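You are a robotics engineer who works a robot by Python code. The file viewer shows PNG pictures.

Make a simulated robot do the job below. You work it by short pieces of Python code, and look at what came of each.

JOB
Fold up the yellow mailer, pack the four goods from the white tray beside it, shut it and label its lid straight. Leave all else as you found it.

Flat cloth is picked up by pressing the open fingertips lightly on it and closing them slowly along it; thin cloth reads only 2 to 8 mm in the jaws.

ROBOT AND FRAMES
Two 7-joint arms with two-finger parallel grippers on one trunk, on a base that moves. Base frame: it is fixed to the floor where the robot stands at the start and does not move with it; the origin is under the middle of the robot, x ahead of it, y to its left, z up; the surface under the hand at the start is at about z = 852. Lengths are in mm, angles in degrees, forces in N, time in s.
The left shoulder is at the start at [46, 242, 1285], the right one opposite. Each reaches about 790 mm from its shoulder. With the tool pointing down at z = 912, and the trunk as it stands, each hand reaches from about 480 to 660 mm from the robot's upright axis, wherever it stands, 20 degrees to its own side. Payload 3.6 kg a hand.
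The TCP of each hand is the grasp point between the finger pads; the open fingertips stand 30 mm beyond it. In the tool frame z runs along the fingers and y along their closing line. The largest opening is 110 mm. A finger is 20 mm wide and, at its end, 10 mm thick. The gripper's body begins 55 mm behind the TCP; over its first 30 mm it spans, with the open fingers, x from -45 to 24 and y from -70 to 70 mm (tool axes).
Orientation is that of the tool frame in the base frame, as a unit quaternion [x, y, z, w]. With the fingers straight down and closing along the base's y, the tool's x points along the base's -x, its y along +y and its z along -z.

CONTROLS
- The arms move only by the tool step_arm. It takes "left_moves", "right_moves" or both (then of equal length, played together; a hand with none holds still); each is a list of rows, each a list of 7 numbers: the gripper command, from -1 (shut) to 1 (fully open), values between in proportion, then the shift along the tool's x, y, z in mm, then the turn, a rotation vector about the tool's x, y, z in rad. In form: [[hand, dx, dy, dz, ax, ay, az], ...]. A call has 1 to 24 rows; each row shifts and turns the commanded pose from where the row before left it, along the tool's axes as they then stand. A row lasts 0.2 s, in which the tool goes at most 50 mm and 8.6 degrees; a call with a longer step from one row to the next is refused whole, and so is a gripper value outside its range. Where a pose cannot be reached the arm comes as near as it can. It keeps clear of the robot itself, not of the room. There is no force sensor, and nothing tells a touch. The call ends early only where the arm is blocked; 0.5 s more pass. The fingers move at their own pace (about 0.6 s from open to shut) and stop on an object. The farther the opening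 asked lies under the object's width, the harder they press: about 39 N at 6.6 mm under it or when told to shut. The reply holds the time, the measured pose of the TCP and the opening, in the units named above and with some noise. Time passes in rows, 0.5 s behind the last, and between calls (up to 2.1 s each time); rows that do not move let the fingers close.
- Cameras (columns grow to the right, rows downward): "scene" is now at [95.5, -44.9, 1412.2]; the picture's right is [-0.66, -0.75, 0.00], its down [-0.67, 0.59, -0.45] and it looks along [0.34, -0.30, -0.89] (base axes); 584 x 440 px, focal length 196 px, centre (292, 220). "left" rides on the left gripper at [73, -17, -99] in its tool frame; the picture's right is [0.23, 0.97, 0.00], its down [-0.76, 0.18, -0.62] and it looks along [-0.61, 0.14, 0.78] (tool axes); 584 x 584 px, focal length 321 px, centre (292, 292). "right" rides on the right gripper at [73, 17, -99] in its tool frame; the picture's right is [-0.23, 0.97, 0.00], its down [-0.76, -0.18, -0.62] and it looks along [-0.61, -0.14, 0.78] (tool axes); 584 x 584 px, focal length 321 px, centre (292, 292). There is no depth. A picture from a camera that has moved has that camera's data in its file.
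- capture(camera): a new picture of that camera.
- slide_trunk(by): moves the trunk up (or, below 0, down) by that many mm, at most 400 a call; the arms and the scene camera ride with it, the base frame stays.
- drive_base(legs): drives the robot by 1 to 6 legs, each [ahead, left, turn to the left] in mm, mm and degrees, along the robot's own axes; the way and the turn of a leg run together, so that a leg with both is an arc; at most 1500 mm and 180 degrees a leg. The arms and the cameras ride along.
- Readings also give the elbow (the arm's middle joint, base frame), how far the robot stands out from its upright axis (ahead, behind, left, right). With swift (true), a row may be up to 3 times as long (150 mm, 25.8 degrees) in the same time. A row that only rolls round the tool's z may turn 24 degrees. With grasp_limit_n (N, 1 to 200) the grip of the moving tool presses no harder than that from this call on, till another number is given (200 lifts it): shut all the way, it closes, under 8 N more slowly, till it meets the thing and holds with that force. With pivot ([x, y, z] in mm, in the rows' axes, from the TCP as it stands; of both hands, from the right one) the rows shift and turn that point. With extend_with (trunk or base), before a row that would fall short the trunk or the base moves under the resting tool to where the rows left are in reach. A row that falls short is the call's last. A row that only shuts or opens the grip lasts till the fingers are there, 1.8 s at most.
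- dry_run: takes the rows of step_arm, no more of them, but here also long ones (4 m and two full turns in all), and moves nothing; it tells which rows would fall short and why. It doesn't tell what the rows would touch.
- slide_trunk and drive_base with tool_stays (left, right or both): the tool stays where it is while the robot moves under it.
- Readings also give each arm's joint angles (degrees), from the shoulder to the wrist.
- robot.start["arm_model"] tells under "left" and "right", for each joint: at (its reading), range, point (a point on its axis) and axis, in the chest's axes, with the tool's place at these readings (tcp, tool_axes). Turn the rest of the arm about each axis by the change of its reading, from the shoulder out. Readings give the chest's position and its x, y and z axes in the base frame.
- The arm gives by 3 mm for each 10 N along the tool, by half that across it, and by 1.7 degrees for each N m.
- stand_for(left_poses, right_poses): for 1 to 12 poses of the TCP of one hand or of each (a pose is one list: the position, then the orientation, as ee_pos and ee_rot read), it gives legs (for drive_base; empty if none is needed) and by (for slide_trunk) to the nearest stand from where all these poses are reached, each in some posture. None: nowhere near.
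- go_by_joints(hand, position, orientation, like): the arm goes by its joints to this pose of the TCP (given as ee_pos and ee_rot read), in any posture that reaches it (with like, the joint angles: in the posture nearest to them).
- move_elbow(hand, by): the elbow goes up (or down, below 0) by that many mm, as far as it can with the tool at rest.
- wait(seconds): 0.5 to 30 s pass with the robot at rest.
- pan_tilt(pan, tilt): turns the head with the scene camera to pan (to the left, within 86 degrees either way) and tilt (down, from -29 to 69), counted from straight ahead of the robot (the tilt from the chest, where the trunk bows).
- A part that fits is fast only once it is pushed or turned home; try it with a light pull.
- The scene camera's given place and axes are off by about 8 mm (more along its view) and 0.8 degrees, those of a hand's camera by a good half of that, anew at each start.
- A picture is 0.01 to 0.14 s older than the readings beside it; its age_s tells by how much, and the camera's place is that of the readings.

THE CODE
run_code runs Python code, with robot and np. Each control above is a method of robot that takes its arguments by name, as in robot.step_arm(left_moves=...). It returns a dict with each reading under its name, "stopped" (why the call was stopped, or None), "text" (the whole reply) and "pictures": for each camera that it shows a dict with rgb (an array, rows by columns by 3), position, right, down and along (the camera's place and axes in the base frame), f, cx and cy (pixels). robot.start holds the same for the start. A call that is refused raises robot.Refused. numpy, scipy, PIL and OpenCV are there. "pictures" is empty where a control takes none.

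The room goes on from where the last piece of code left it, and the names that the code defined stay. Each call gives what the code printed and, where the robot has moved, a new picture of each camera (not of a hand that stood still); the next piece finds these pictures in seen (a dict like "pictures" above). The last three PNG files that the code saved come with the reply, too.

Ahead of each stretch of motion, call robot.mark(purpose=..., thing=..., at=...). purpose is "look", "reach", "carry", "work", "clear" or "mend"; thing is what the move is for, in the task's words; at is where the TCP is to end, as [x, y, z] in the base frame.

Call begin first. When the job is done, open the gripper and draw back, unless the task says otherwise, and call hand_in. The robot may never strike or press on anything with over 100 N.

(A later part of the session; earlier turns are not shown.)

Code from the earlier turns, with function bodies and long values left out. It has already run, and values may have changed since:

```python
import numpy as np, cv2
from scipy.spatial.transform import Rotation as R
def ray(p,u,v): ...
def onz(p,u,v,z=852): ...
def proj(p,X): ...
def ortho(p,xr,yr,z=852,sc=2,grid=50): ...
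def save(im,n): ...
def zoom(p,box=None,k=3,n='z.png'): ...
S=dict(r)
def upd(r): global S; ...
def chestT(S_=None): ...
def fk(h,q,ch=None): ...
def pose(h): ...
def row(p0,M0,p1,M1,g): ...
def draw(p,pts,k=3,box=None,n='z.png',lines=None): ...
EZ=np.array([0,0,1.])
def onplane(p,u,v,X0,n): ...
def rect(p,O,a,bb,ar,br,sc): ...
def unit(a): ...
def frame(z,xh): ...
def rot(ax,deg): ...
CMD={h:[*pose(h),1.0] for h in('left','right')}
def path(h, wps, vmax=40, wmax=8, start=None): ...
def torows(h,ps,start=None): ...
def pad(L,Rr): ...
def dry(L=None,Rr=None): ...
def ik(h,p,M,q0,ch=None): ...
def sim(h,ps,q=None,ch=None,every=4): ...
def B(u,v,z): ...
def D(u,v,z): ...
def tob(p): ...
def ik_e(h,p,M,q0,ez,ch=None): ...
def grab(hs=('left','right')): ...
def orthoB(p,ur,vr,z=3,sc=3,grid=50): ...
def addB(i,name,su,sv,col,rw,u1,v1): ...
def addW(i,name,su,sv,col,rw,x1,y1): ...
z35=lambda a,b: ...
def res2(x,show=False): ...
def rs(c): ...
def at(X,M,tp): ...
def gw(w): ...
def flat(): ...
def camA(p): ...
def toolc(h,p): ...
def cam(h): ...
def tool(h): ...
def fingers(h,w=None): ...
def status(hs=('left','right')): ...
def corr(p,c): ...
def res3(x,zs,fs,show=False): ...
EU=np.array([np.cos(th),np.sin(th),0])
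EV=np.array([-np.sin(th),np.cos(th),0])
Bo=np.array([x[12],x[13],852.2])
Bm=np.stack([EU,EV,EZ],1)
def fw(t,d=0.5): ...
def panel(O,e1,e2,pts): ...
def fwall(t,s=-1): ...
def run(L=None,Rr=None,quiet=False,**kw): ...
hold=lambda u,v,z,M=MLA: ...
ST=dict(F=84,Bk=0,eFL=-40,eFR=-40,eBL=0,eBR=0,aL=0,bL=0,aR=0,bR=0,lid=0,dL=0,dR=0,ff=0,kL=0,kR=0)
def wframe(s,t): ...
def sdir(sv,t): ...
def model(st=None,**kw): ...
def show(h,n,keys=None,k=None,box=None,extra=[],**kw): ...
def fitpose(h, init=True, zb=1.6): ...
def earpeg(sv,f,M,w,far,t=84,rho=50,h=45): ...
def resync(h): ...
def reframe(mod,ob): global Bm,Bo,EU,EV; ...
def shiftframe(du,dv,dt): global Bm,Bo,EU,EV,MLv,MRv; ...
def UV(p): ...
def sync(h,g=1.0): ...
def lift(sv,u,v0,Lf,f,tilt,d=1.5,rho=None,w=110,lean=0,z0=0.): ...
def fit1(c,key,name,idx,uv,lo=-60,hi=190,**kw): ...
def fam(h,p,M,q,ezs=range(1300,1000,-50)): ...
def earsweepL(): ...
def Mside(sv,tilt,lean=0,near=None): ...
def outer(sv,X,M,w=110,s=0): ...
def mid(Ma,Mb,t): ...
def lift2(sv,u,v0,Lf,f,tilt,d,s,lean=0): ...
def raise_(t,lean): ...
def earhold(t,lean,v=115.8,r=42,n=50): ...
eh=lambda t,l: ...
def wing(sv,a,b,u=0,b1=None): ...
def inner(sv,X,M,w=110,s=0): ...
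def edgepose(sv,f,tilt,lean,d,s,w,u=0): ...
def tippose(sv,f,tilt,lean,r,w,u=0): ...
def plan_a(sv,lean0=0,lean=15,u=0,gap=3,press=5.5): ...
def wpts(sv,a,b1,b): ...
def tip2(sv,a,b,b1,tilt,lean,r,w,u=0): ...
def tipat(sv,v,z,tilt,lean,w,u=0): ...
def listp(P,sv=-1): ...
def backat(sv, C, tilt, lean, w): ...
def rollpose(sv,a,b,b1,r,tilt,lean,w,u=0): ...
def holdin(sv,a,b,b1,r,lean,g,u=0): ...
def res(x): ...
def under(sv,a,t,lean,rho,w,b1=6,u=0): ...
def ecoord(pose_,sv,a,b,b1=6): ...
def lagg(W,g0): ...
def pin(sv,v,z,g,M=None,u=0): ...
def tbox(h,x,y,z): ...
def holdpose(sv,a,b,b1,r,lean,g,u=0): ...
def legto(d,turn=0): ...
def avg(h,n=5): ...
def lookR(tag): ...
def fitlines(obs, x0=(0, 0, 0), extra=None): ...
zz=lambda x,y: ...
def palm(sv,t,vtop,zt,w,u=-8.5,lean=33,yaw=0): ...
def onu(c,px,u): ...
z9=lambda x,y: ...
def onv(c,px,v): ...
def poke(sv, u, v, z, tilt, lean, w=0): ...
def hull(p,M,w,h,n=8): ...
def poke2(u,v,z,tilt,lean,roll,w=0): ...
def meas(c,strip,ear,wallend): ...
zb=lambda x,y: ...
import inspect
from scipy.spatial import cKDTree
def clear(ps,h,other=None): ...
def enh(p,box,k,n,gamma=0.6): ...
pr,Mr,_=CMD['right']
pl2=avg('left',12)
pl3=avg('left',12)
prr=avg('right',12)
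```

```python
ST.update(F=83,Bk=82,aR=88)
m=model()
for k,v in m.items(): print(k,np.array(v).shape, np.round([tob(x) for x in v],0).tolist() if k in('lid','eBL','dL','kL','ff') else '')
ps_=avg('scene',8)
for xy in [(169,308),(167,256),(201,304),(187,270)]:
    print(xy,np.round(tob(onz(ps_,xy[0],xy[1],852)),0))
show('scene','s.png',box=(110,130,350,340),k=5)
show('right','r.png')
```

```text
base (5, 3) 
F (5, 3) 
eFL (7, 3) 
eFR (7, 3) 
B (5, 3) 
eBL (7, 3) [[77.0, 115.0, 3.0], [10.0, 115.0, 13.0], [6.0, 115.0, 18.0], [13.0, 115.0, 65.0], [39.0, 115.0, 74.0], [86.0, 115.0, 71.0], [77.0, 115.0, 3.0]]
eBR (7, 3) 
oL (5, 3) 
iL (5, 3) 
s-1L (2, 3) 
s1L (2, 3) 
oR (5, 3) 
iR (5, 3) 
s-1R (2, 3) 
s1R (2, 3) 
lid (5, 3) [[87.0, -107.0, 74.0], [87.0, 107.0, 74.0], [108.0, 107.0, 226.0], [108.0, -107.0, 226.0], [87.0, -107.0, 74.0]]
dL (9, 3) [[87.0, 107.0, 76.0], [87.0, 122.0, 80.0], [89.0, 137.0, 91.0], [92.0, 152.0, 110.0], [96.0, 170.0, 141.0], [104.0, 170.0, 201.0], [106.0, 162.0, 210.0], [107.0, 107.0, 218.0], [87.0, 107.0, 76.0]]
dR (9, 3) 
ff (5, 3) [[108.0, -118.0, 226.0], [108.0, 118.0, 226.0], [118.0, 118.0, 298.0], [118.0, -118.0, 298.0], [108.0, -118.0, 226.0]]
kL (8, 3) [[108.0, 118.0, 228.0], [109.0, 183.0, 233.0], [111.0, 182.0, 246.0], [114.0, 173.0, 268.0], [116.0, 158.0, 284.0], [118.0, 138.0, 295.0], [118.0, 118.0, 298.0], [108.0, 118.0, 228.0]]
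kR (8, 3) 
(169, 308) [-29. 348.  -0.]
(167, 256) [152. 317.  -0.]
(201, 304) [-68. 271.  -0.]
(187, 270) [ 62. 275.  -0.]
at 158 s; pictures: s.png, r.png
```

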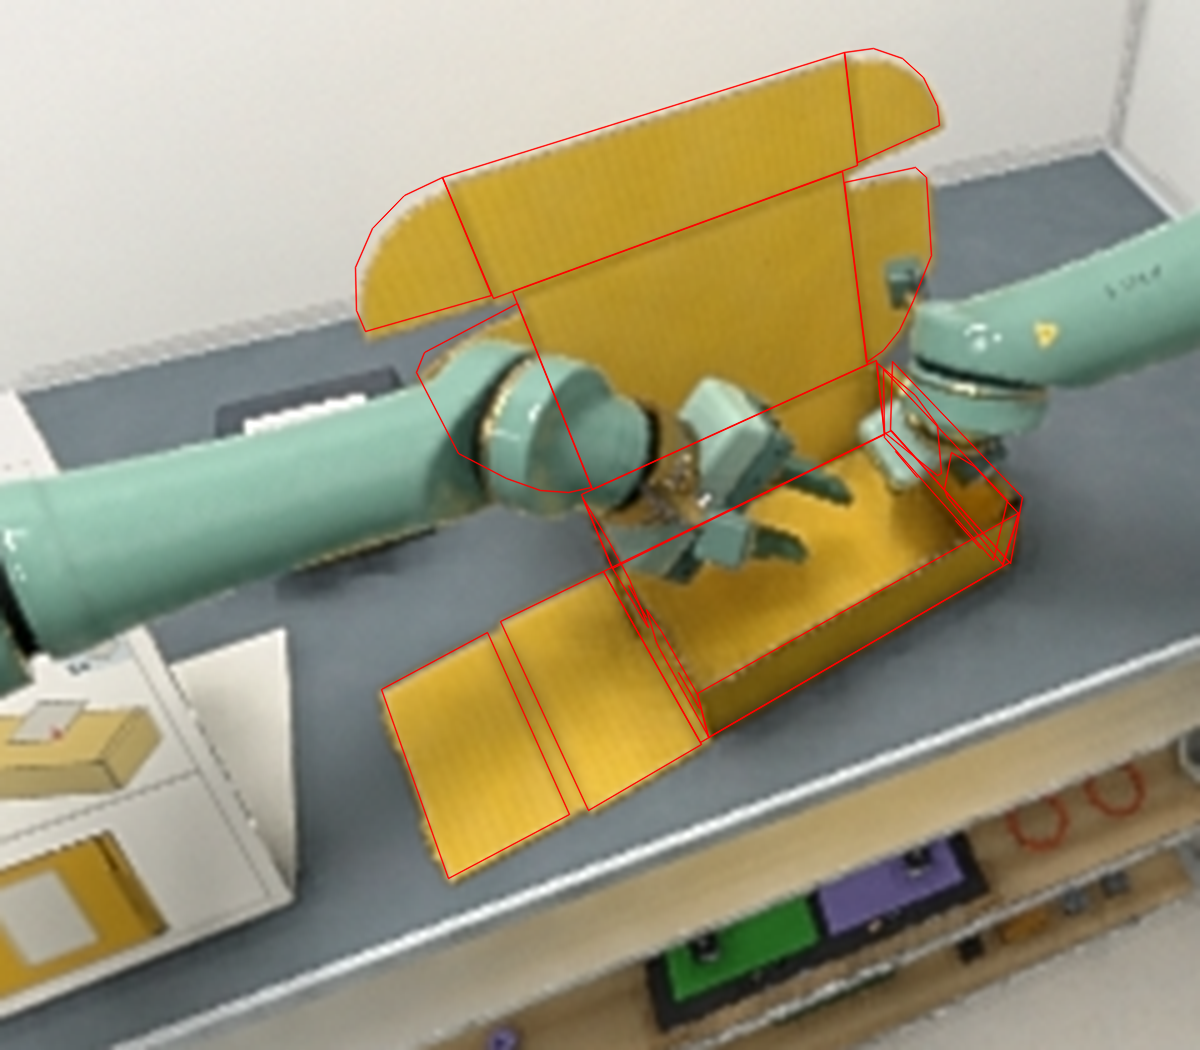

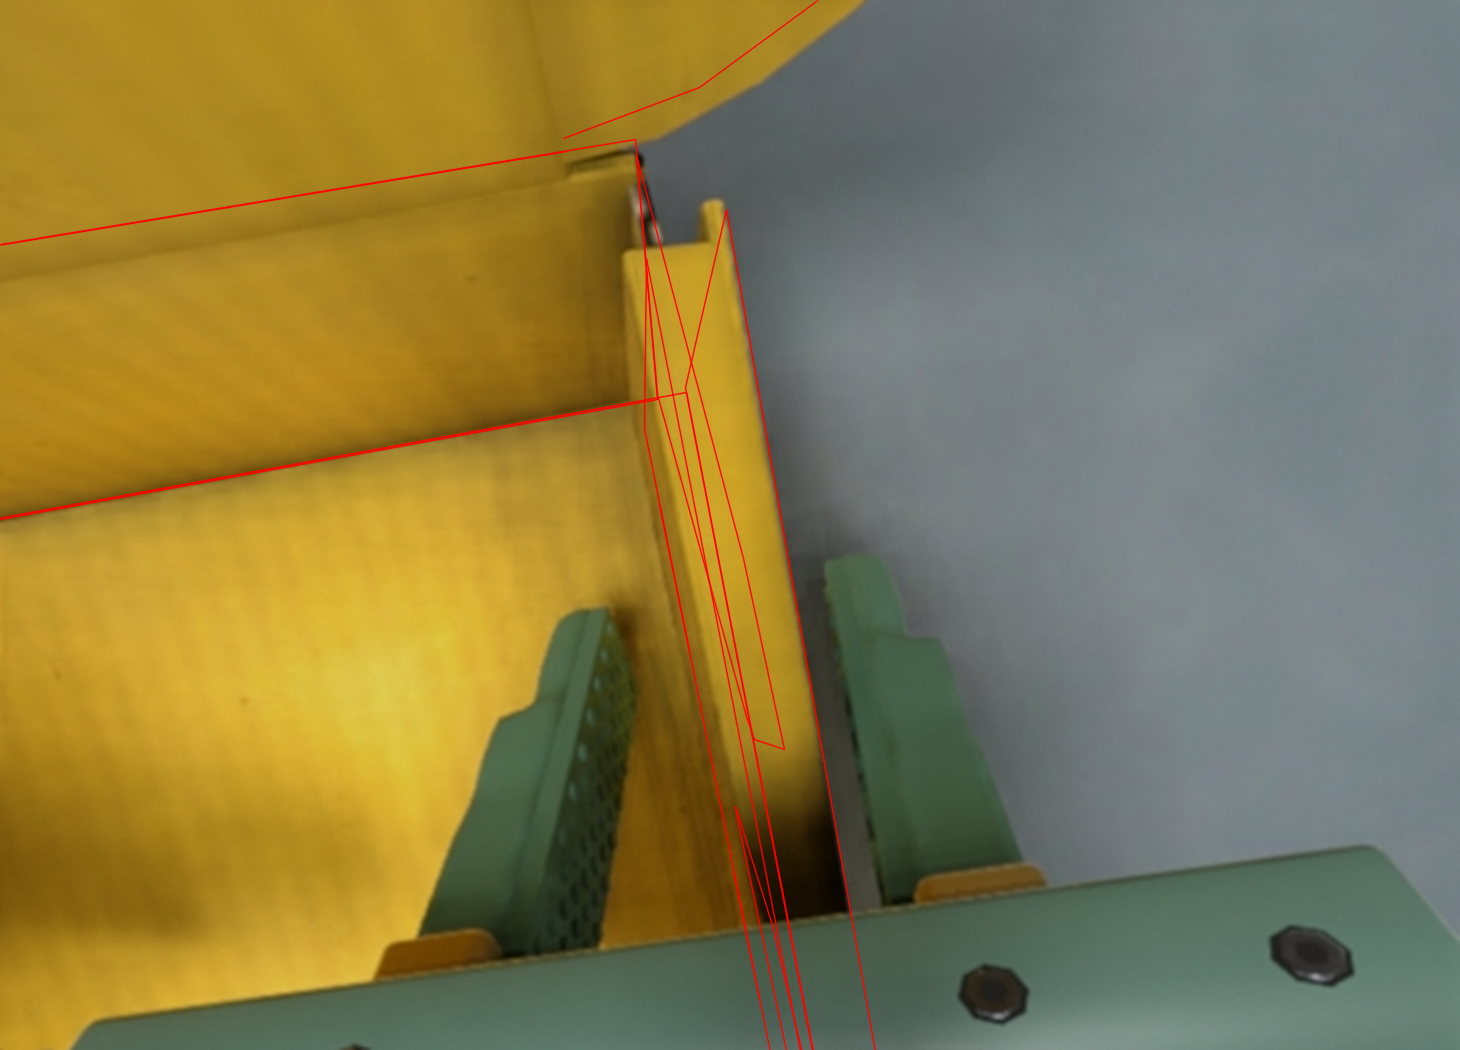

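```python
def fill(poly,step=5):
    P=np.array(poly,float)
    if len(P)<4: return P
    c=P[:-1].mean(0); out=[]
    for a,b in zip(P[:-1],P[1:]):
        n=int(max(np.linalg.norm(a-c),np.linalg.norm(b-c),np.linalg.norm(a-b))/step)+1
        for i in range(n+1):
            for j in range(n+1-i):
                out.append(c+(a-c)*i/n+(b-c)*j/n)
    return np.array(out)
s0=B(-30,348,0); sd=D(0.169,0.986,0); st=B(125,320,268); sb=B(152,317,0)
SHEET=np.vstack([fill([s0,s0+330*sd,st+330*sd,st,s0],7),fill([s0,st,sb,s0],7)])
def cloud(keys=None,skip=(),T=None,**kw):
    m=model(**kw); out={}
    for k,v in m.items():
        if k.startswith('s') or k in skip or (keys and k not in keys): continue
        P=fill(v,4)
        out[k]=T(P) if T else P
    return out
def chk(ps,h,cl,extra=None,every=1):
    cl=dict(cl); cl['sheet']=SHEET
    if extra: cl.update(extra)
    Ts={k:cKDTree(v) for k,v in cl.items()}
    for i,q in enumerate(ps):
        if i%every and i!=len(ps)-1: continue
        H=hull(q[0],q[1],max(0,(q[2]+1)*55),h)
        d={k:T.query(H,distance_upper_bound=60)[0].min() for k,T in Ts.items()}
        print(i,np.round(tob(q[0])).astype(int),'w',round((q[2]+1)*55),'zmin',round(H[:,2].min()-852),{k:round(v) for k,v in sorted(d.items(),key=lambda x:x[1]) if v<25})
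def cpose(sv,v,z,t,lean,w,u=0,which='C'):
    # C: back corner of the inner finger at (v,z); P: pad corner of the outer finger at (v,z)
    M=Mside(sv,t,lean); tz=30*np.cos(np.radians(lean))+10*abs(np.sin(np.radians(lean)))
    tr=np.radians(t); d=np.array([-np.sin(tr),-np.cos(tr)]); n=np.array([-np.cos(tr),np.sin(tr)])
    off=(w/2+9.3) if which=='C' else -w/2
    c=np.array([v,z])-tz*d-off*n
    return (B(u-30*np.sin(np.radians(lean))+ (10*np.cos(np.radians(lean)) if lean>5 else 0),sv*c[0],c[1]),M,gw(w))
M_=Mside(1,55,25); print(np.round(Bm.T@M_,2))
def tiltT(psi,dv=0,dz=0):
    Rm=R.from_rotvec(np.radians(psi)*EU).as_matrix(); o=B(0,-122.6,0)
    return (lambda P:(np.array(P)-o)@Rm.T+o+dv*EV+dz*EZ),Rm
T12,Rm12=tiltT(11)
print(np.round(tob(T12(B(0,275,0)))))
pe=cpose(1,235,28,55,25,0,u=5)
chk([pe],'left',cloud(T=T12))
```

```text
[[-0.91 -0.    0.42]
 [-0.35  0.57 -0.74]
 [-0.24 -0.82 -0.52]]
[ -0. 268.  76.]
0 [  1 266  38] w 0 zmin 12 {'sheet': 1, 'iL': 12}
at 158 s; pictures: none, as the robot has not moved
```

```python
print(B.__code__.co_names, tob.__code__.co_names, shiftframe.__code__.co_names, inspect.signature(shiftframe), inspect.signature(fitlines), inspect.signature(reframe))
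Bo_old=Bo.copy()
T11,Rm11=tiltT(11,-60,1.5)
clT=cloud(T=T11)
Bo=Bo_old-60*EV
pe=cpose(1,235,28,55,25,0,u=5)
def arcL():
    W=[]
    for th,w in [(20,0),(28,0),(36,8),(45,18),(54,28),(63,38),(72,45),(81,45),(90,45)]:
        W.append(cpose(1,121.3+117*np.cos(np.radians(th)),117*np.sin(np.radians(th)),55,25,w,u=5))
    return W
def rollL():
    W=[cpose(1,107,113,55,25,45,u=5)]
    for t,z0,w,v in [(55,62,45,123),(45,58,52,122.5),(37,56,54,122.5),(30,54,54,122.5),(20,47,51,122.5),(10,38,44,122.5),(3,30,32,122.5),(0,22,22,122.5)]:
        W.append(cpose(1,v,z0,t,25+ (55-t)/55*5,w,u=5,which='P'))
    return W
W=[pe]+arcL()+rollL()
Mpin=frame(D(0,np.sin(np.radians(40)),-np.cos(np.radians(40))),D(0,np.cos(np.radians(40)),np.sin(np.radians(40))))
def pinR(v,z,u=0,w=70,M=None):
    M=Mpin if M is None else M
    # low tip corner (x=-10,z=30) at (u,v,z)
    return (B(u,v,z)-M@np.array([-10,0,30.]),M,gw(w))
pp=pinR(15,2.7)
chk([pe],'left',clT)
chk(W,'left',cloud(keys=['F','B','lid','dL','kL','ff']),extra={'R':hull(pp[0],pp[1],70,'right')})
chk([pp],'right',cloud(skip=['base']))
sim('left',W,every=3)
sim('right',[pp])
Bo=Bo_old.copy()
```

```text
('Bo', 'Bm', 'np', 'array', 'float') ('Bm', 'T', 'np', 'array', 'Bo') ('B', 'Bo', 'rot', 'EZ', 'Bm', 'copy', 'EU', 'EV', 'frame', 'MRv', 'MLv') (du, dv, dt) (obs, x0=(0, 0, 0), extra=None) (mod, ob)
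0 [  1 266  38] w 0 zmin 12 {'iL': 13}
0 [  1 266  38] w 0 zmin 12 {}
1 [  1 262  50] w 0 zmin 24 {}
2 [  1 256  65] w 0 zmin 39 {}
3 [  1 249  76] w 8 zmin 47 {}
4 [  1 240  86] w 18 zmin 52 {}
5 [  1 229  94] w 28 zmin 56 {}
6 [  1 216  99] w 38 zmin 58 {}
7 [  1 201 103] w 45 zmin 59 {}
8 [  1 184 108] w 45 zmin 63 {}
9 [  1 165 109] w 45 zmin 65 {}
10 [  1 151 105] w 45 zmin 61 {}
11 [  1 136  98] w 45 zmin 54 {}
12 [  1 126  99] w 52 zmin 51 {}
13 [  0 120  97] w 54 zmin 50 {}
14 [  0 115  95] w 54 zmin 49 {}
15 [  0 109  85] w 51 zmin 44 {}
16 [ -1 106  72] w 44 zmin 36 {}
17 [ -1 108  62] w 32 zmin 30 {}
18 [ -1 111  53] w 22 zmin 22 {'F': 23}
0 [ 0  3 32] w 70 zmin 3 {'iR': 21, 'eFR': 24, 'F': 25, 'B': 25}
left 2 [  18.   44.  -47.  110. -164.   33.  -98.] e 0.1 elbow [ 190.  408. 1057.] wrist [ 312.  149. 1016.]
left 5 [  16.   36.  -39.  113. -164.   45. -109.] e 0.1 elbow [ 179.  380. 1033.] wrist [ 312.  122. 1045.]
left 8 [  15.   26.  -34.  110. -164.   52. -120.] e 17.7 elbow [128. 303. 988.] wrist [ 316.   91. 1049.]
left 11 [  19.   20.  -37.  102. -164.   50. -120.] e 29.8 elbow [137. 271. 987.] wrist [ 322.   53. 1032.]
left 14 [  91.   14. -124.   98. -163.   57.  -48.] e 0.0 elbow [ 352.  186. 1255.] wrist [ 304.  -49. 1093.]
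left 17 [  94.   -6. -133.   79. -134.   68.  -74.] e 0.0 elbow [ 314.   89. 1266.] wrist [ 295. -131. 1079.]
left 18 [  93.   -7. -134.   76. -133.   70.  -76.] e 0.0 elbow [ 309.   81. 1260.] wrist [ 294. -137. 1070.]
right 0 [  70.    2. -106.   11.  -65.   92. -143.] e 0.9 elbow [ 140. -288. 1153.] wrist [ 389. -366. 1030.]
at 158 s; pictures: none, as the robot has not moved
```

```python
Bo=Bo_old-60*EV
def arcL(le):
    W=[]
    for th,w in [(20,0),(28,0),(36,8),(45,18),(54,28),(63,38),(72,45),(81,45),(90,45)]:
        W.append(cpose(1,121.3+117*np.cos(np.radians(th)),117*np.sin(np.radians(th)),55,le,w,u=5))
    return W
def rollL(le):
    W=[cpose(1,107,113,55,le,45,u=5)]
    for t,z0,w,v,l in [(55,62,45,123,le),(45,58,52,122.5,le),(37,56,54,122.5,le),(30,54,54,122.5,le),(20,47,51,122.5,le+3),(10,38,44,122.5,le+8),(3,30,32,122.5,le+14),(0,22,22,122.5,30)]:
        W.append(cpose(1,v,z0,t,l,w,u=5,which='P'))
    return W
Mp=Mside(-1,0,25)
pp=(B(18,-25,2.7)-Mp@np.array([-10,0,30.]),Mp,gw(80))
chk([pp],'right',cloud(skip=['base']))
sim('right',[pp])
for le in (5,10):
    pe=cpose(1,235,28,55,le,0,u=5)
    W=[pe]+arcL(le)+rollL(le)
    print('lean',le)
    chk(W,'left',cloud(keys=['F','B','lid','dL','kL','ff']),extra={'R':hull(pp[0],pp[1],80,'right')},every=2)
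    sim('left',W,every=3)
    dry(L=W)
Bo=Bo_old.copy()
```

```text
0 [ 14 -25  34] w 80 zmin 3 {}
right 0 [  87.   19. -124.   74. -123.   40.   43.] e 0.1 elbow [ 118. -382. 1230.] wrist [ 325. -273. 1059.]
lean 5
0 [  2 266  38] w 0 zmin 12 {'sheet': 2}
2 [  2 255  65] w 0 zmin 39 {'sheet': 10}
4 [  2 240  85] w 18 zmin 52 {'sheet': 21}
6 [  2 216  99] w 38 zmin 58 {}
8 [  2 183 107] w 45 zmin 63 {}
10 [  2 150 105] w 45 zmin 61 {}
12 [  2 126  98] w 52 zmin 51 {}
14 [  2 114  94] w 54 zmin 49 {}
16 [  8 106  73] w 44 zmin 36 {}
18 [ -1 111  53] w 22 zmin 22 {'R': 23, 'F': 23}
left 2 [  63.   53.  -98.  100.  -84.   11. -135.] e 0.0 elbow [ 297.  400. 1171.] wrist [ 376.  162. 1026.]
left 5 [  70.   50. -102.  103. -105.   11. -109.] e 0.0 elbow [ 313.  384. 1189.] wrist [ 376.  136. 1054.]
left 8 [  68.   44.  -96.  101. -118.   18.  -99.] e 0.0 elbow [ 320.  354. 1174.] wrist [ 376.   90. 1068.]
left 11 [  66.   36.  -94.   94. -123.   20.  -96.] e 0.0 elbow [ 325.  310. 1157.] wrist [ 376.   42. 1059.]
left 14 [  79.   23. -101.   88. -125.   50.  -98.] e 0.0 elbow [ 348.  234. 1202.] wrist [ 376.  -39. 1110.]
left 17 [  86.    2. -117.   74. -133.   74.  -95.] e 0.1 elbow [ 328.  125. 1229.] wrist [ 333. -130. 1094.]
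left 18 [  87.   -3. -124.   76. -144.   79.  -84.] e 0.0 elbow [ 317.  103. 1231.] wrist [ 294. -137. 1070.]
dry 19 every row is in reach
lean 10
0 [ 10 266  38] w 0 zmin 12 {'sheet': 6}
2 [ 10 256  65] w 0 zmin 39 {'sheet': 18}
4 [ 10 240  86] w 18 zmin 52 {}
6 [ 10 216  99] w 38 zmin 58 {}
8 [ 10 183 107] w 45 zmin 63 {}
10 [ 10 151 105] w 45 zmin 61 {}
12 [ 10 126  99] w 52 zmin 51 {}
14 [ 10 115  95] w 54 zmin 49 {}
16 [  5 106  73] w 44 zmin 36 {}
18 [ -1 111  53] w 22 zmin 22 {'R': 23, 'F': 23}
left 2 [  56.   53.  -90.  102. -120.   12. -104.] e 0.0 elbow [ 285.  406. 1155.] wrist [ 367.  161. 1025.]
left 5 [  55.   51.  -84.  105. -128.   20.  -99.] e 0.0 elbow [ 289.  395. 1151.] wrist [ 367.  134. 1053.]
left 8 [  56.   44.  -81.  103. -135.   27.  -95.] e 0.0 elbow [ 299.  361. 1138.] wrist [ 367.   89. 1067.]
left 11 [  56.   35.  -80.   96. -138.   29.  -94.] e 0.0 elbow [ 305.  316. 1122.] wrist [ 367.   41. 1058.]
left 14 [  71.   24.  -90.   90. -140.   59.  -99.] e 0.0 elbow [ 337.  242. 1168.] wrist [ 367.  -40. 1109.]
left 17 [  79.    4. -108.   77. -151.   84.  -97.] e 0.0 elbow [ 325.  137. 1198.] wrist [ 315. -131. 1088.]
left 18 [  80.    1. -113.   76. -156.   88.  -93.] e 0.0 elbow [ 318.  123. 1197.] wrist [ 294. -137. 1070.]
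dry 19 every row is in reach
at 158 s; pictures: scene
```

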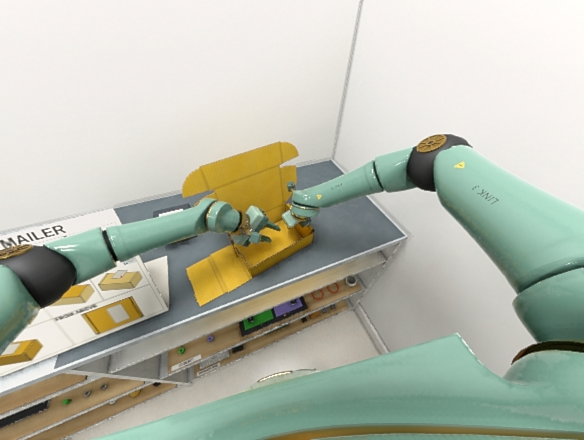

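```python
DV=-100
T11,Rm11=tiltT(11,DV,1.5)
clT=cloud(T=T11)
# right hand: pinch pose, then tilted pose
Mg=Mside(-1,2,20); pg=B(12,-117,46)
Rend=(T11(pg),Rm11@Mg,-1)
sim('right',[(pg,Mg,-1),Rend],every=1)
Bo=Bo_old+DV*EV
pp=(B(18,-25,2.7)-Mp@np.array([-10,0,30.]),Mp,gw(80))
sim('right',[pp])
le=14
pe=cpose(1,235,28,55,le,0,u=5)
W=[pe]+arcL(le)+rollL(le)
chk([cpose(1,290,66,55,le,0,u=-10),pe],'left',clT)
chk(W,'left',cloud(keys=['F','B','lid','dL','kL','ff']),extra={'R':hull(pp[0],pp[1],80,'right')},every=2)
sim('left',W,every=3)
Bo=Bo_old.copy()
```

```text
right 0 [  89.   21. -124.   70. -105.   42.   25.] e 0.0 elbow [ 113. -392. 1240.] wrist [ 338. -311. 1077.]
right 1 [  80.   28. -109.   47.  -76.   51.  -25.] e 0.0 elbow [  82. -415. 1204.] wrist [ 337. -454. 1074.]
right 0 [  87.   22. -125.   72. -116.   37.   35.] e 0.0 elbow [ 108. -396. 1232.] wrist [ 325. -313. 1059.]
0 [ -8 321  76] w 0 zmin 50 {'sheet': 24, 'iL': 25}
1 [  7 266  38] w 0 zmin 12 {'iL': 13, 'sheet': 24}
0 [  7 266  38] w 0 zmin 12 {'sheet': 24}
2 [  7 256  65] w 0 zmin 39 {}
4 [  7 240  86] w 18 zmin 52 {}
6 [  7 216  99] w 38 zmin 58 {}
8 [  7 184 108] w 45 zmin 63 {}
10 [  7 151 105] w 45 zmin 61 {}
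12 [  7 126  99] w 52 zmin 51 {}
14 [  7 115  95] w 54 zmin 49 {}
16 [  3 106  73] w 44 zmin 36 {}
18 [ -1 111  53] w 22 zmin 22 {'R': 23, 'F': 23}
left 2 [  49.   47.  -81.  102. -148.   21.  -85.] e 0.0 elbow [ 279.  381. 1122.] wrist [ 352.  119. 1023.]
left 5 [  52.   44.  -79.  104. -150.   28.  -84.] e 0.0 elbow [ 289.  365. 1125.] wrist [ 352.   92. 1052.]
left 8 [  54.   37.  -79.  101. -152.   33.  -84.] e 0.0 elbow [ 300.  327. 1119.] wrist [ 352.   47. 1066.]
left 11 [  55.   28.  -79.   93. -154.   34.  -84.] e 0.0 elbow [ 302.  280. 1107.] wrist [ 352.   -1. 1057.]
left 14 [  71.   16.  -91.   84. -147.   61.  -94.] e 0.0 elbow [ 331.  202. 1165.] wrist [ 352.  -81. 1107.]
left 17 [  78.   -4. -108.   67. -153.   85.  -97.] e 0.0 elbow [ 303.   96. 1193.] wrist [ 301. -171. 1082.]
left 18 [  78.   -6. -111.   64. -154.   86.  -97.] e 0.0 elbow [ 296.   87. 1190.] wrist [ 294. -177. 1070.]
at 158 s; pictures: none, as the robot has not moved
```

```python
Mg=Mside(-1,1,22); pg=B(14,-116.3,45)
Rp=path('right',[(B(14,-116.3,48),Mside(-1,-4,25),gw(34)),(pg,Mg,gw(26)),(pg,Mg,-1),(pg,Mg,-1)])
Lp=path('left',[(B(-18,55,128),Mside(1,44,0),gw(20)),(B(-18,140,140),Mside(1,50,8),gw(5)),(B(-12,212,122),Mside(1,55,14),-1)],vmax=48)
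print(len(Rp),len(Lp))
chk(Lp,'left',cloud())
chk(Rp,'right',cloud(skip=['iR','oR','eFR','eBR']))
sim('left',Lp,every=2)
dry(L=Lp,Rr=Rp)
```

```text
4 6
0 [-17  33 108] w 20 zmin 72 {}
1 [-18  55 128] w 20 zmin 93 {}
2 [-18  97 134] w 5 zmin 104 {}
3 [-18 140 140] w 5 zmin 111 {}
4 [-15 176 131] w 0 zmin 104 {}
5 [-12 212 122] w 0 zmin 96 {}
0 [  14 -116   48] w 34 zmin 15 {'base': 13}
1 [  14 -116   45] w 26 zmin 13 {'base': 12}
2 [  14 -116   45] w 0 zmin 13 {'base': 12}
3 [  14 -116   45] w 0 zmin 13 {'base': 12}
left 1 [  75.   31.  -95.   96. -118.   38. -100.] e 0.0 elbow [ 344.  277. 1191.] wrist [ 372.   -1. 1117.]
left 3 [  69.   49.  -93.  113. -139.   33.  -84.] e 0.0 elbow [ 317.  374. 1187.] wrist [ 346.   96. 1113.]
left 5 [  56.   61.  -86.  118. -151.   22.  -77.] e 0.0 elbow [ 271.  440. 1179.] wrist [ 333.  175. 1080.]
dry 6 every row is in reach
at 158 s; pictures: scene
```

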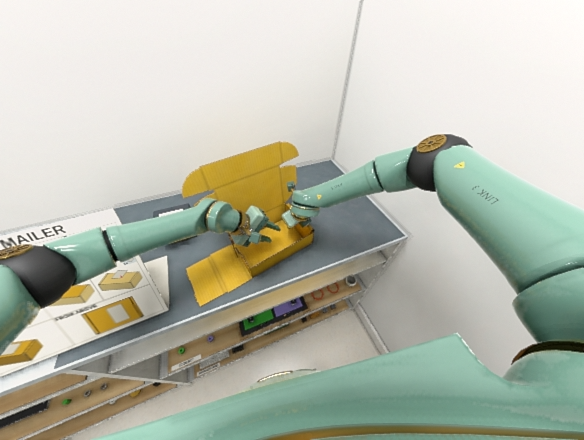

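```python
robot.mark(purpose="reach",thing="mailer: its finished right wall (right hand), its left wing (left hand)",at=[float(x) for x in pg])
run(L=Lp,Rr=Rp)
show('left','l.png',keys=['base','oL','iL','eFL','eBL','s1L','s-1L'])
```

```text
left tcp [-12.4 211.4 120.3] err [-0.4 -0.6 -1.7] rd [-0.6 -0.6 -1.8] ang 0.4 w 0.0 elb [ 181.  482. 1168.] q [  52   61  -82  118 -148   22  -81]
right tcp [  13.3 -117.2   45.5] err [-0.7 -0.9  0.5] rd [-0.3  0.8  0.5] ang 0.4 w 12.6 elb [ 183. -365. 1239.] q [  88   22 -123   72 -112   42   30]
at 161 s; pictures: scene, right, left, l.png
```

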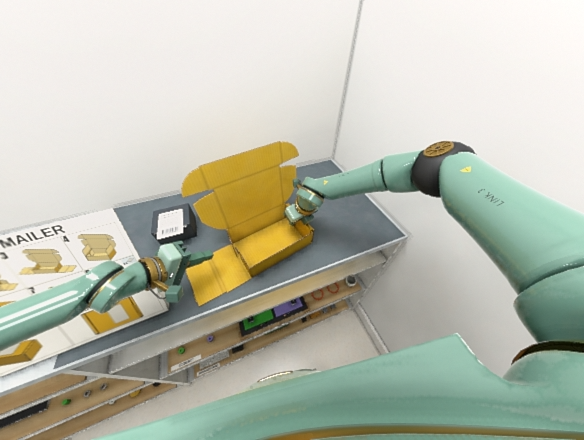

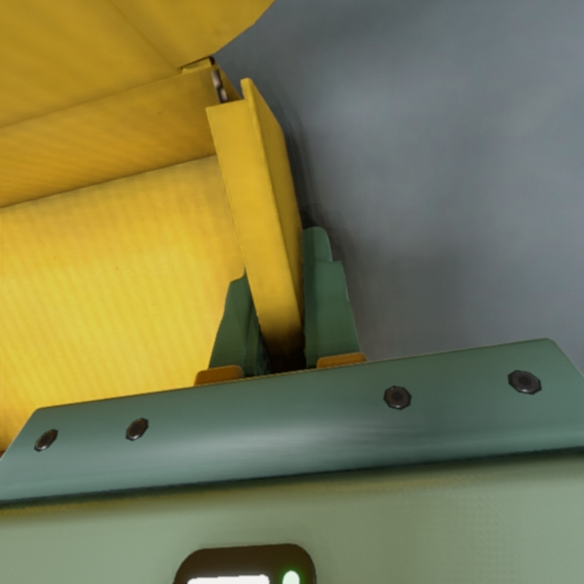

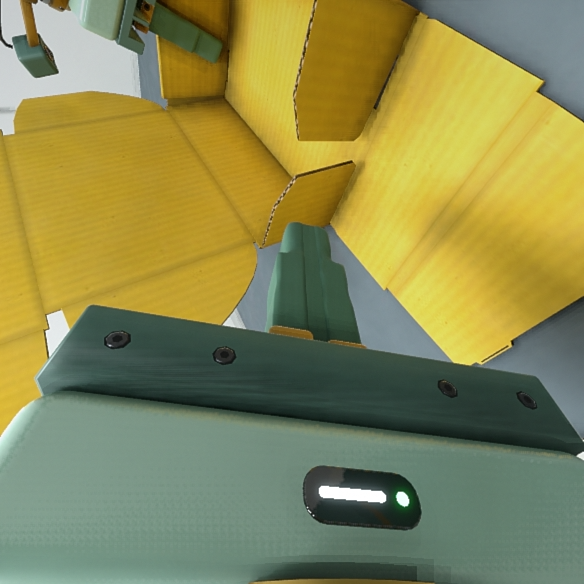

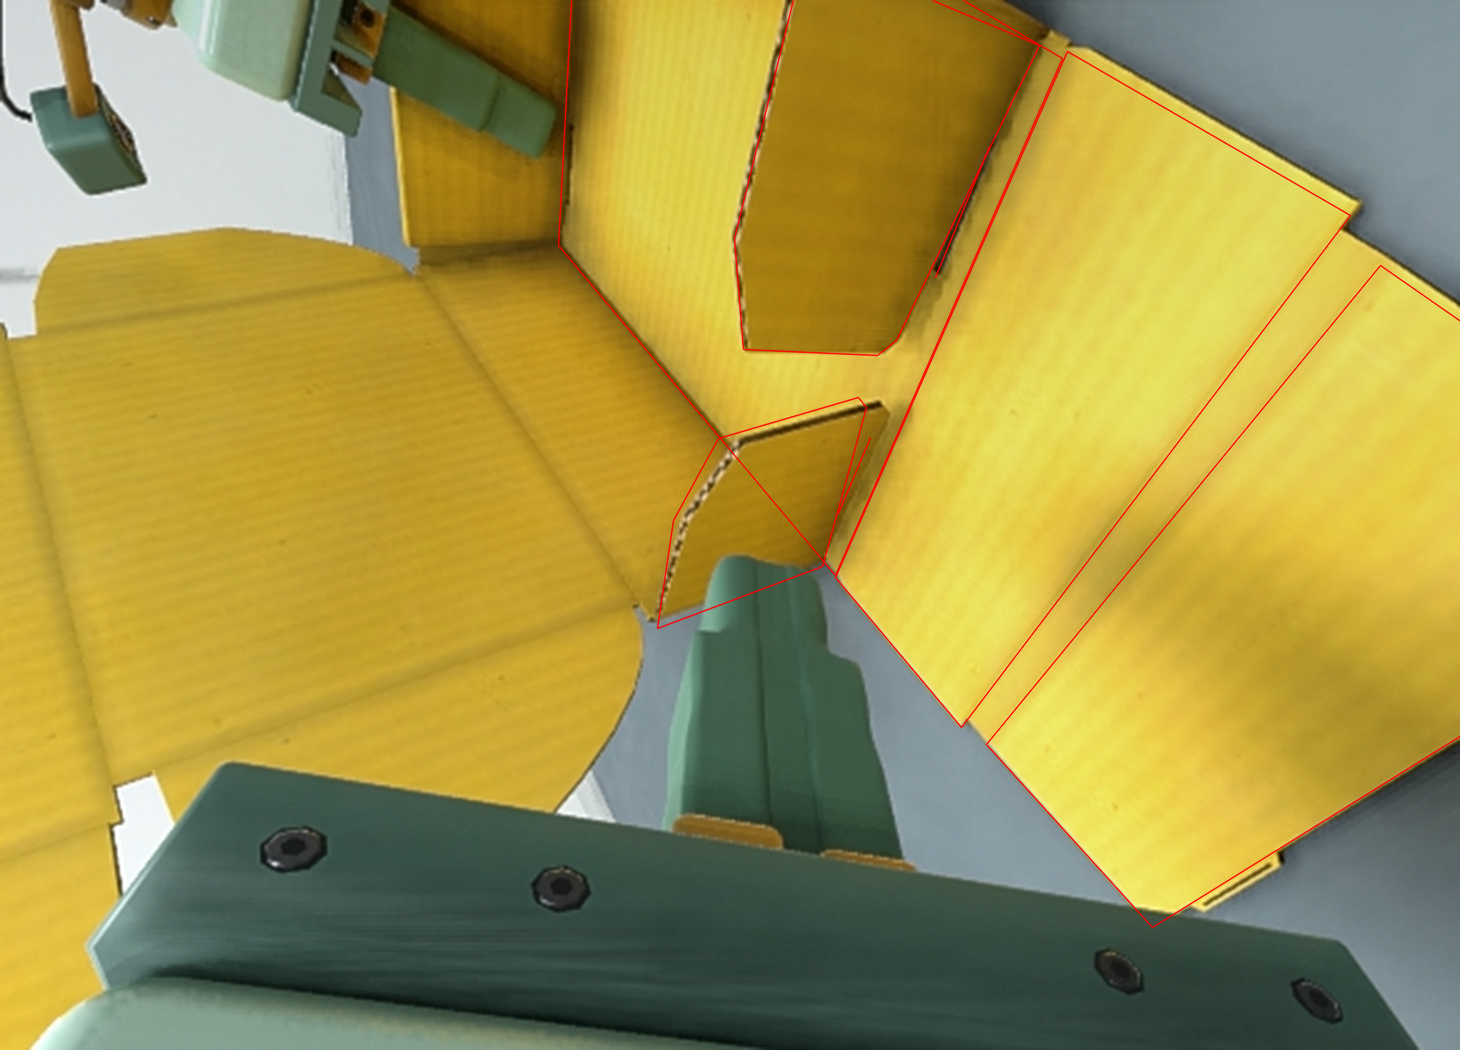

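```python
enh(avg('left',8),(465,325,535,385),12,'tab.png',0.9)
W=[]
for s,dv,dz in [(0.15,-3,1.5),(0.4,-25,1.5),(0.7,-60,1.5),(0.92,-90,1.5),(1,-100,1.0)]:
    T_,Rm_=tiltT(11.5*s,dv,dz); W.append((T_(pg),Rm_@Mg,-1))
Rp=path('right',W)
robot.mark(purpose="carry",thing="mailer: slid clear of the sheet and tipped to lift its left wing",at=[float(x) for x in W[-1][0]])
run(Rr=Rp)
Bo=Bo_old+DV*EV
def showT(h,n,T,keys=None,k=None,box=None,**kw):
    p=avg(h,5); m=model(**kw)
    L=[T(np.array(v)) for kk,v in m.items() if (keys is None or kk in keys)]
    draw(p,[],k=k or (2.5 if h!='scene' else 5),box=box or ((0,0,584,420) if h!='scene' else (130,130,370,340)),n=n,lines=L)
    return p
Tn,_=tiltT(10.5,0,1)
pl=showT('left','l.png',Tn,keys=['base','oL','iL','eFL','eBL','s1L','s-1L'])
p_=showT('scene','s.png',Tn)
```

```text
right tcp [  13.8 -224.1   46.8] err [-0.2  1.3  0.4] rd [0.1 1.6 0.2] ang 0.3 w 12.5 elb [ 149. -402. 1201.] q [  79   30 -107   51  -80   48  -21]
at 162 s; pictures: scene, right, tab.png, l.png, s.png
```

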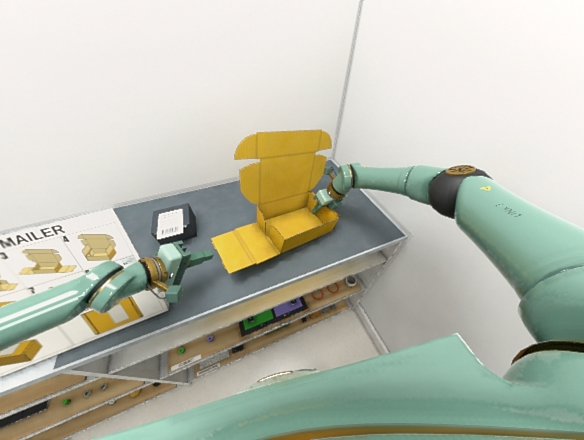

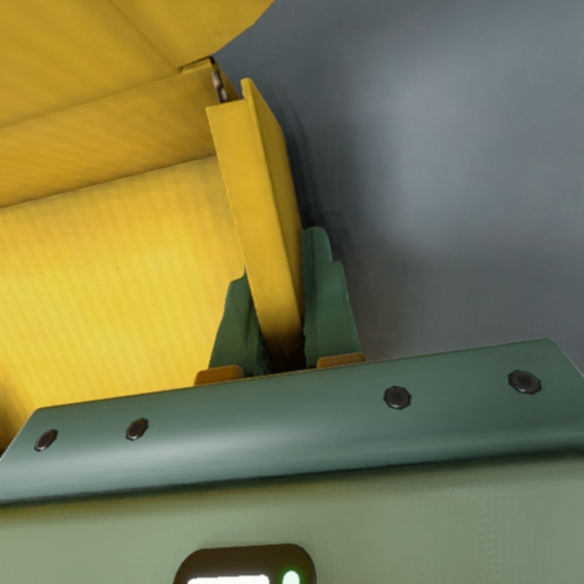

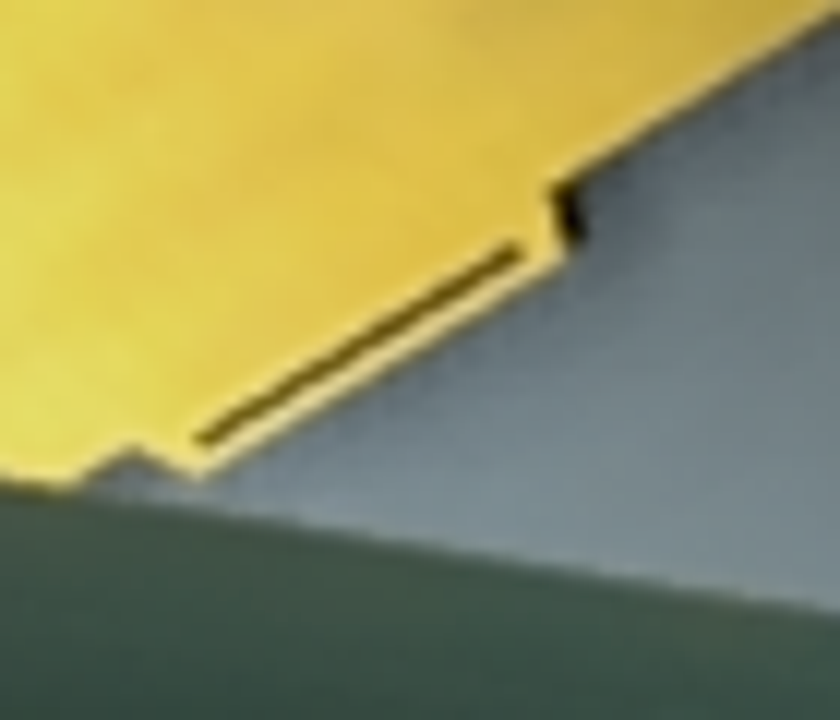

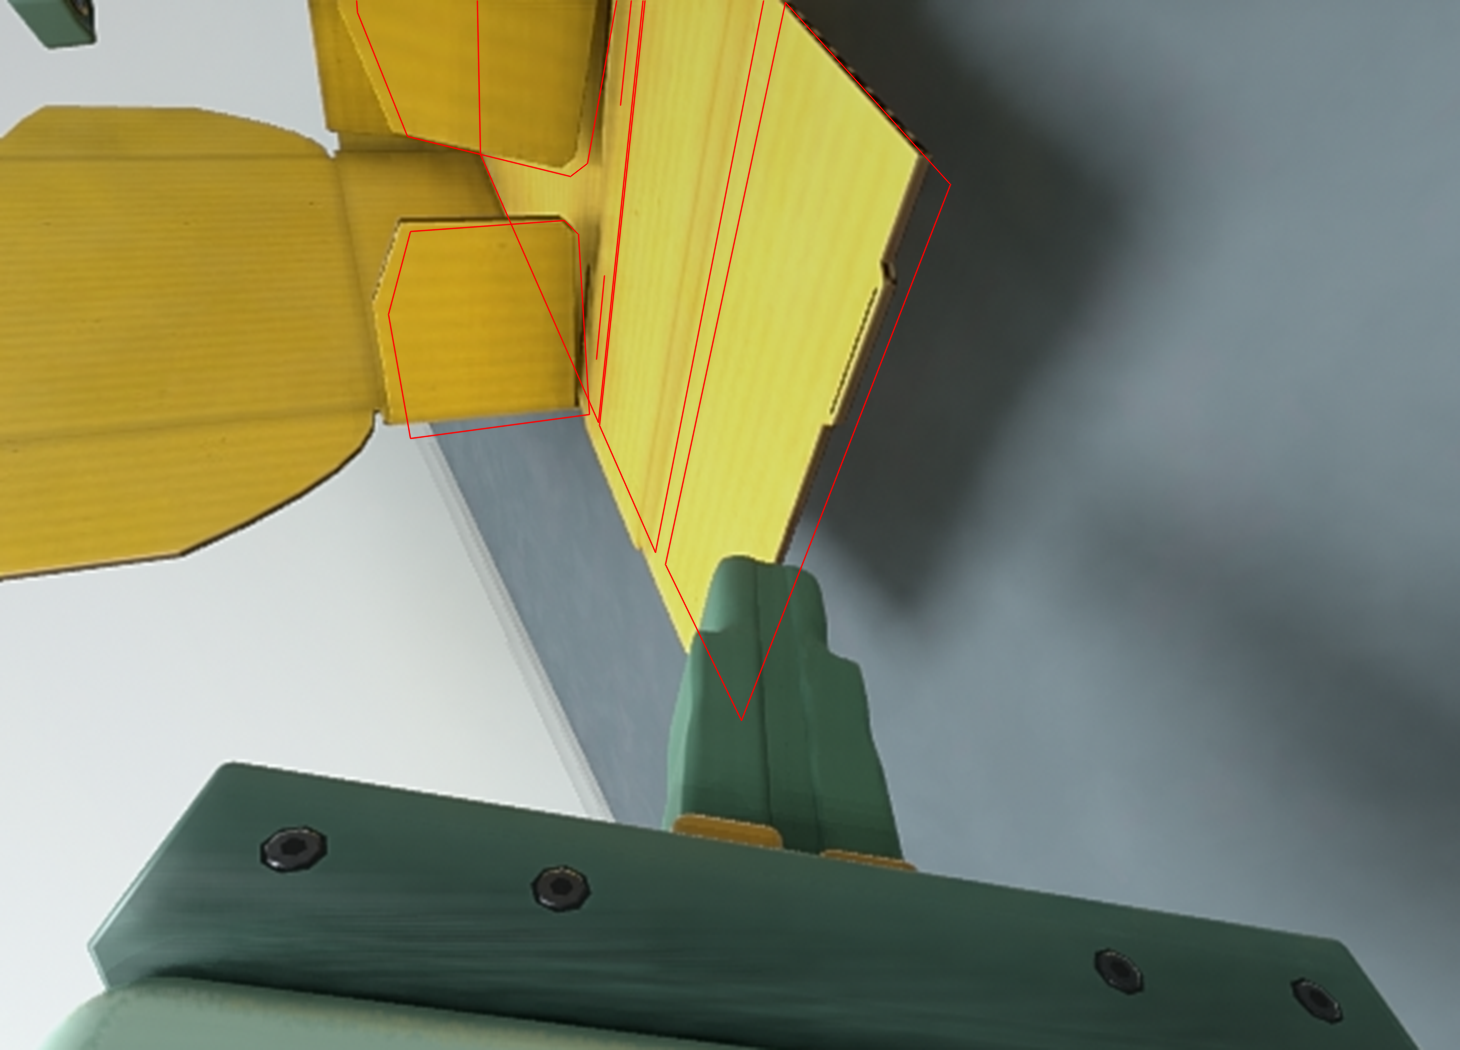

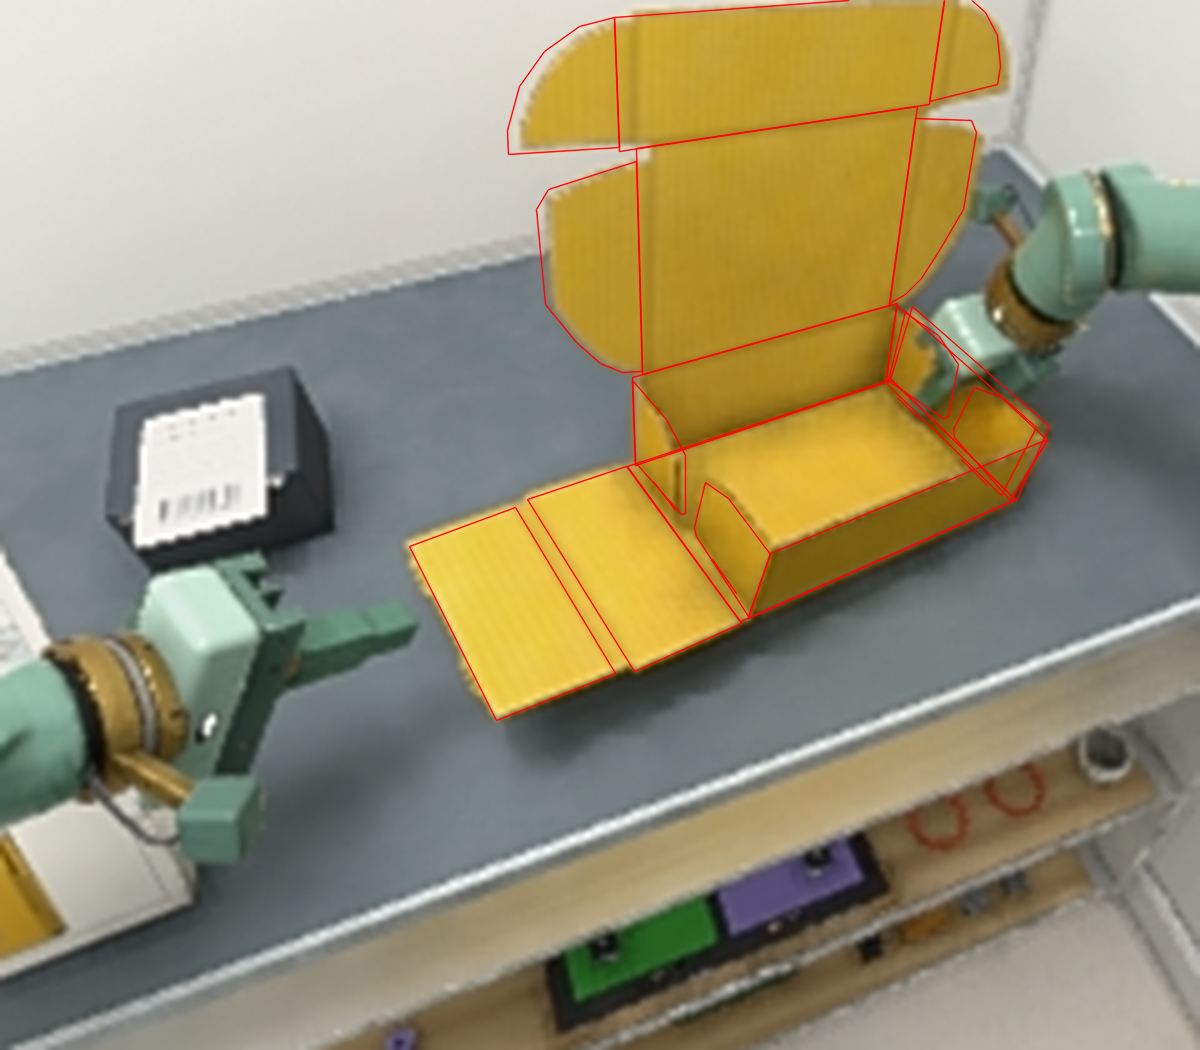

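```python
le=14
pe=cpose(1,235,28,55,le,0,u=5)
Lp=path('left',[cpose(1,282,72,55,le,0,u=-8),cpose(1,266,50,55,le,0,u=-2),pe])
Tq,_=tiltT(12,0,1)
chk(Lp,'left',cloud(T=Tq))
sim('left',Lp,every=1)
dry(L=Lp)
```

```text
0 [ -9 313 102] w 0 zmin 76 {'iL': 17}
1 [ -6 313  82] w 0 zmin 56 {'iL': 20}
2 [  0 297  60] w 0 zmin 34 {'iL': 19}
3 [  7 266  38] w 0 zmin 12 {'iL': 19, 'sheet': 24}
left 0 [  51.   60.  -83.  115. -149.   20.  -81.] e 0.0 elbow [ 266.  437. 1163.] wrist [ 336.  176. 1060.]
left 1 [  49.   58.  -83.  111. -149.   17.  -81.] e 0.0 elbow [ 266.  432. 1154.] wrist [ 339.  176. 1040.]
left 2 [  48.   54.  -83.  106. -150.   16.  -81.] e 0.0 elbow [ 270.  413. 1138.] wrist [ 345.  160. 1019.]
left 3 [  48.   47.  -83.   98. -150.   15.  -81.] e 0.0 elbow [ 277.  381. 1117.] wrist [352. 129. 997.]
dry 4 every row is in reach
at 162 s; pictures: scene
```

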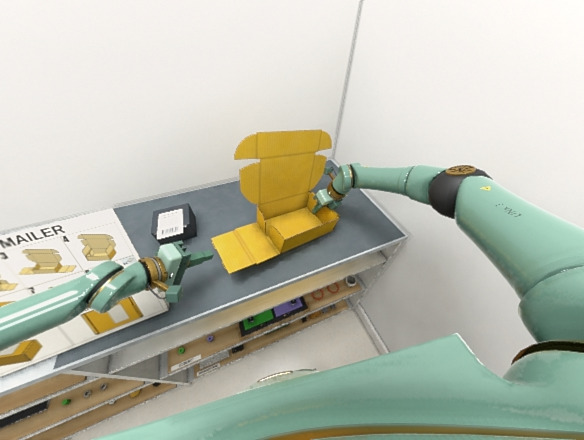

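```python
robot.mark(purpose="reach",thing="left wing of the mailer, from below",at=[float(x) for x in pe[0]])
pg2=pg+DV*EV
T_,Rm_=tiltT(8.6,0,0.5)
Rl=(T_(pg2),Rm_@Mg,-1)
Rp=[tuple(CMD['right'])]*3+path('right',[Rl],vmax=2,wmax=1.5)
Lp2=Lp+[Lp[-1]]*(len(Rp)-len(Lp))
run(L=Lp2,Rr=Rp)
Tn,_=tiltT(9.2,0,0.5)
pl=showT('left','l.png',Tn,keys=['base','oL','iL','eFL','eBL','s1L','s-1L'])
p_=showT('scene','s.png',Tn)
```

```text
left tcp [  8.3 265.6  36.8] err [ 0.9 -0.6 -1.6] rd [ 0.8 -1.1 -3. ] ang 0.5 w 0.0 elb [ 193.  425. 1110.] q [  45   46  -79   98 -145   16  -89]
right tcp [  13.6 -122.2   45.8] err [-0.4  0.9 -0.2] rd [0.4 0.5 0.3] ang 0.3 w 12.5 elb [ 152. -401. 1207.] q [  80   30 -109   53  -83   46  -16]
at 164 s; pictures: scene, left, l.png, s.png
```

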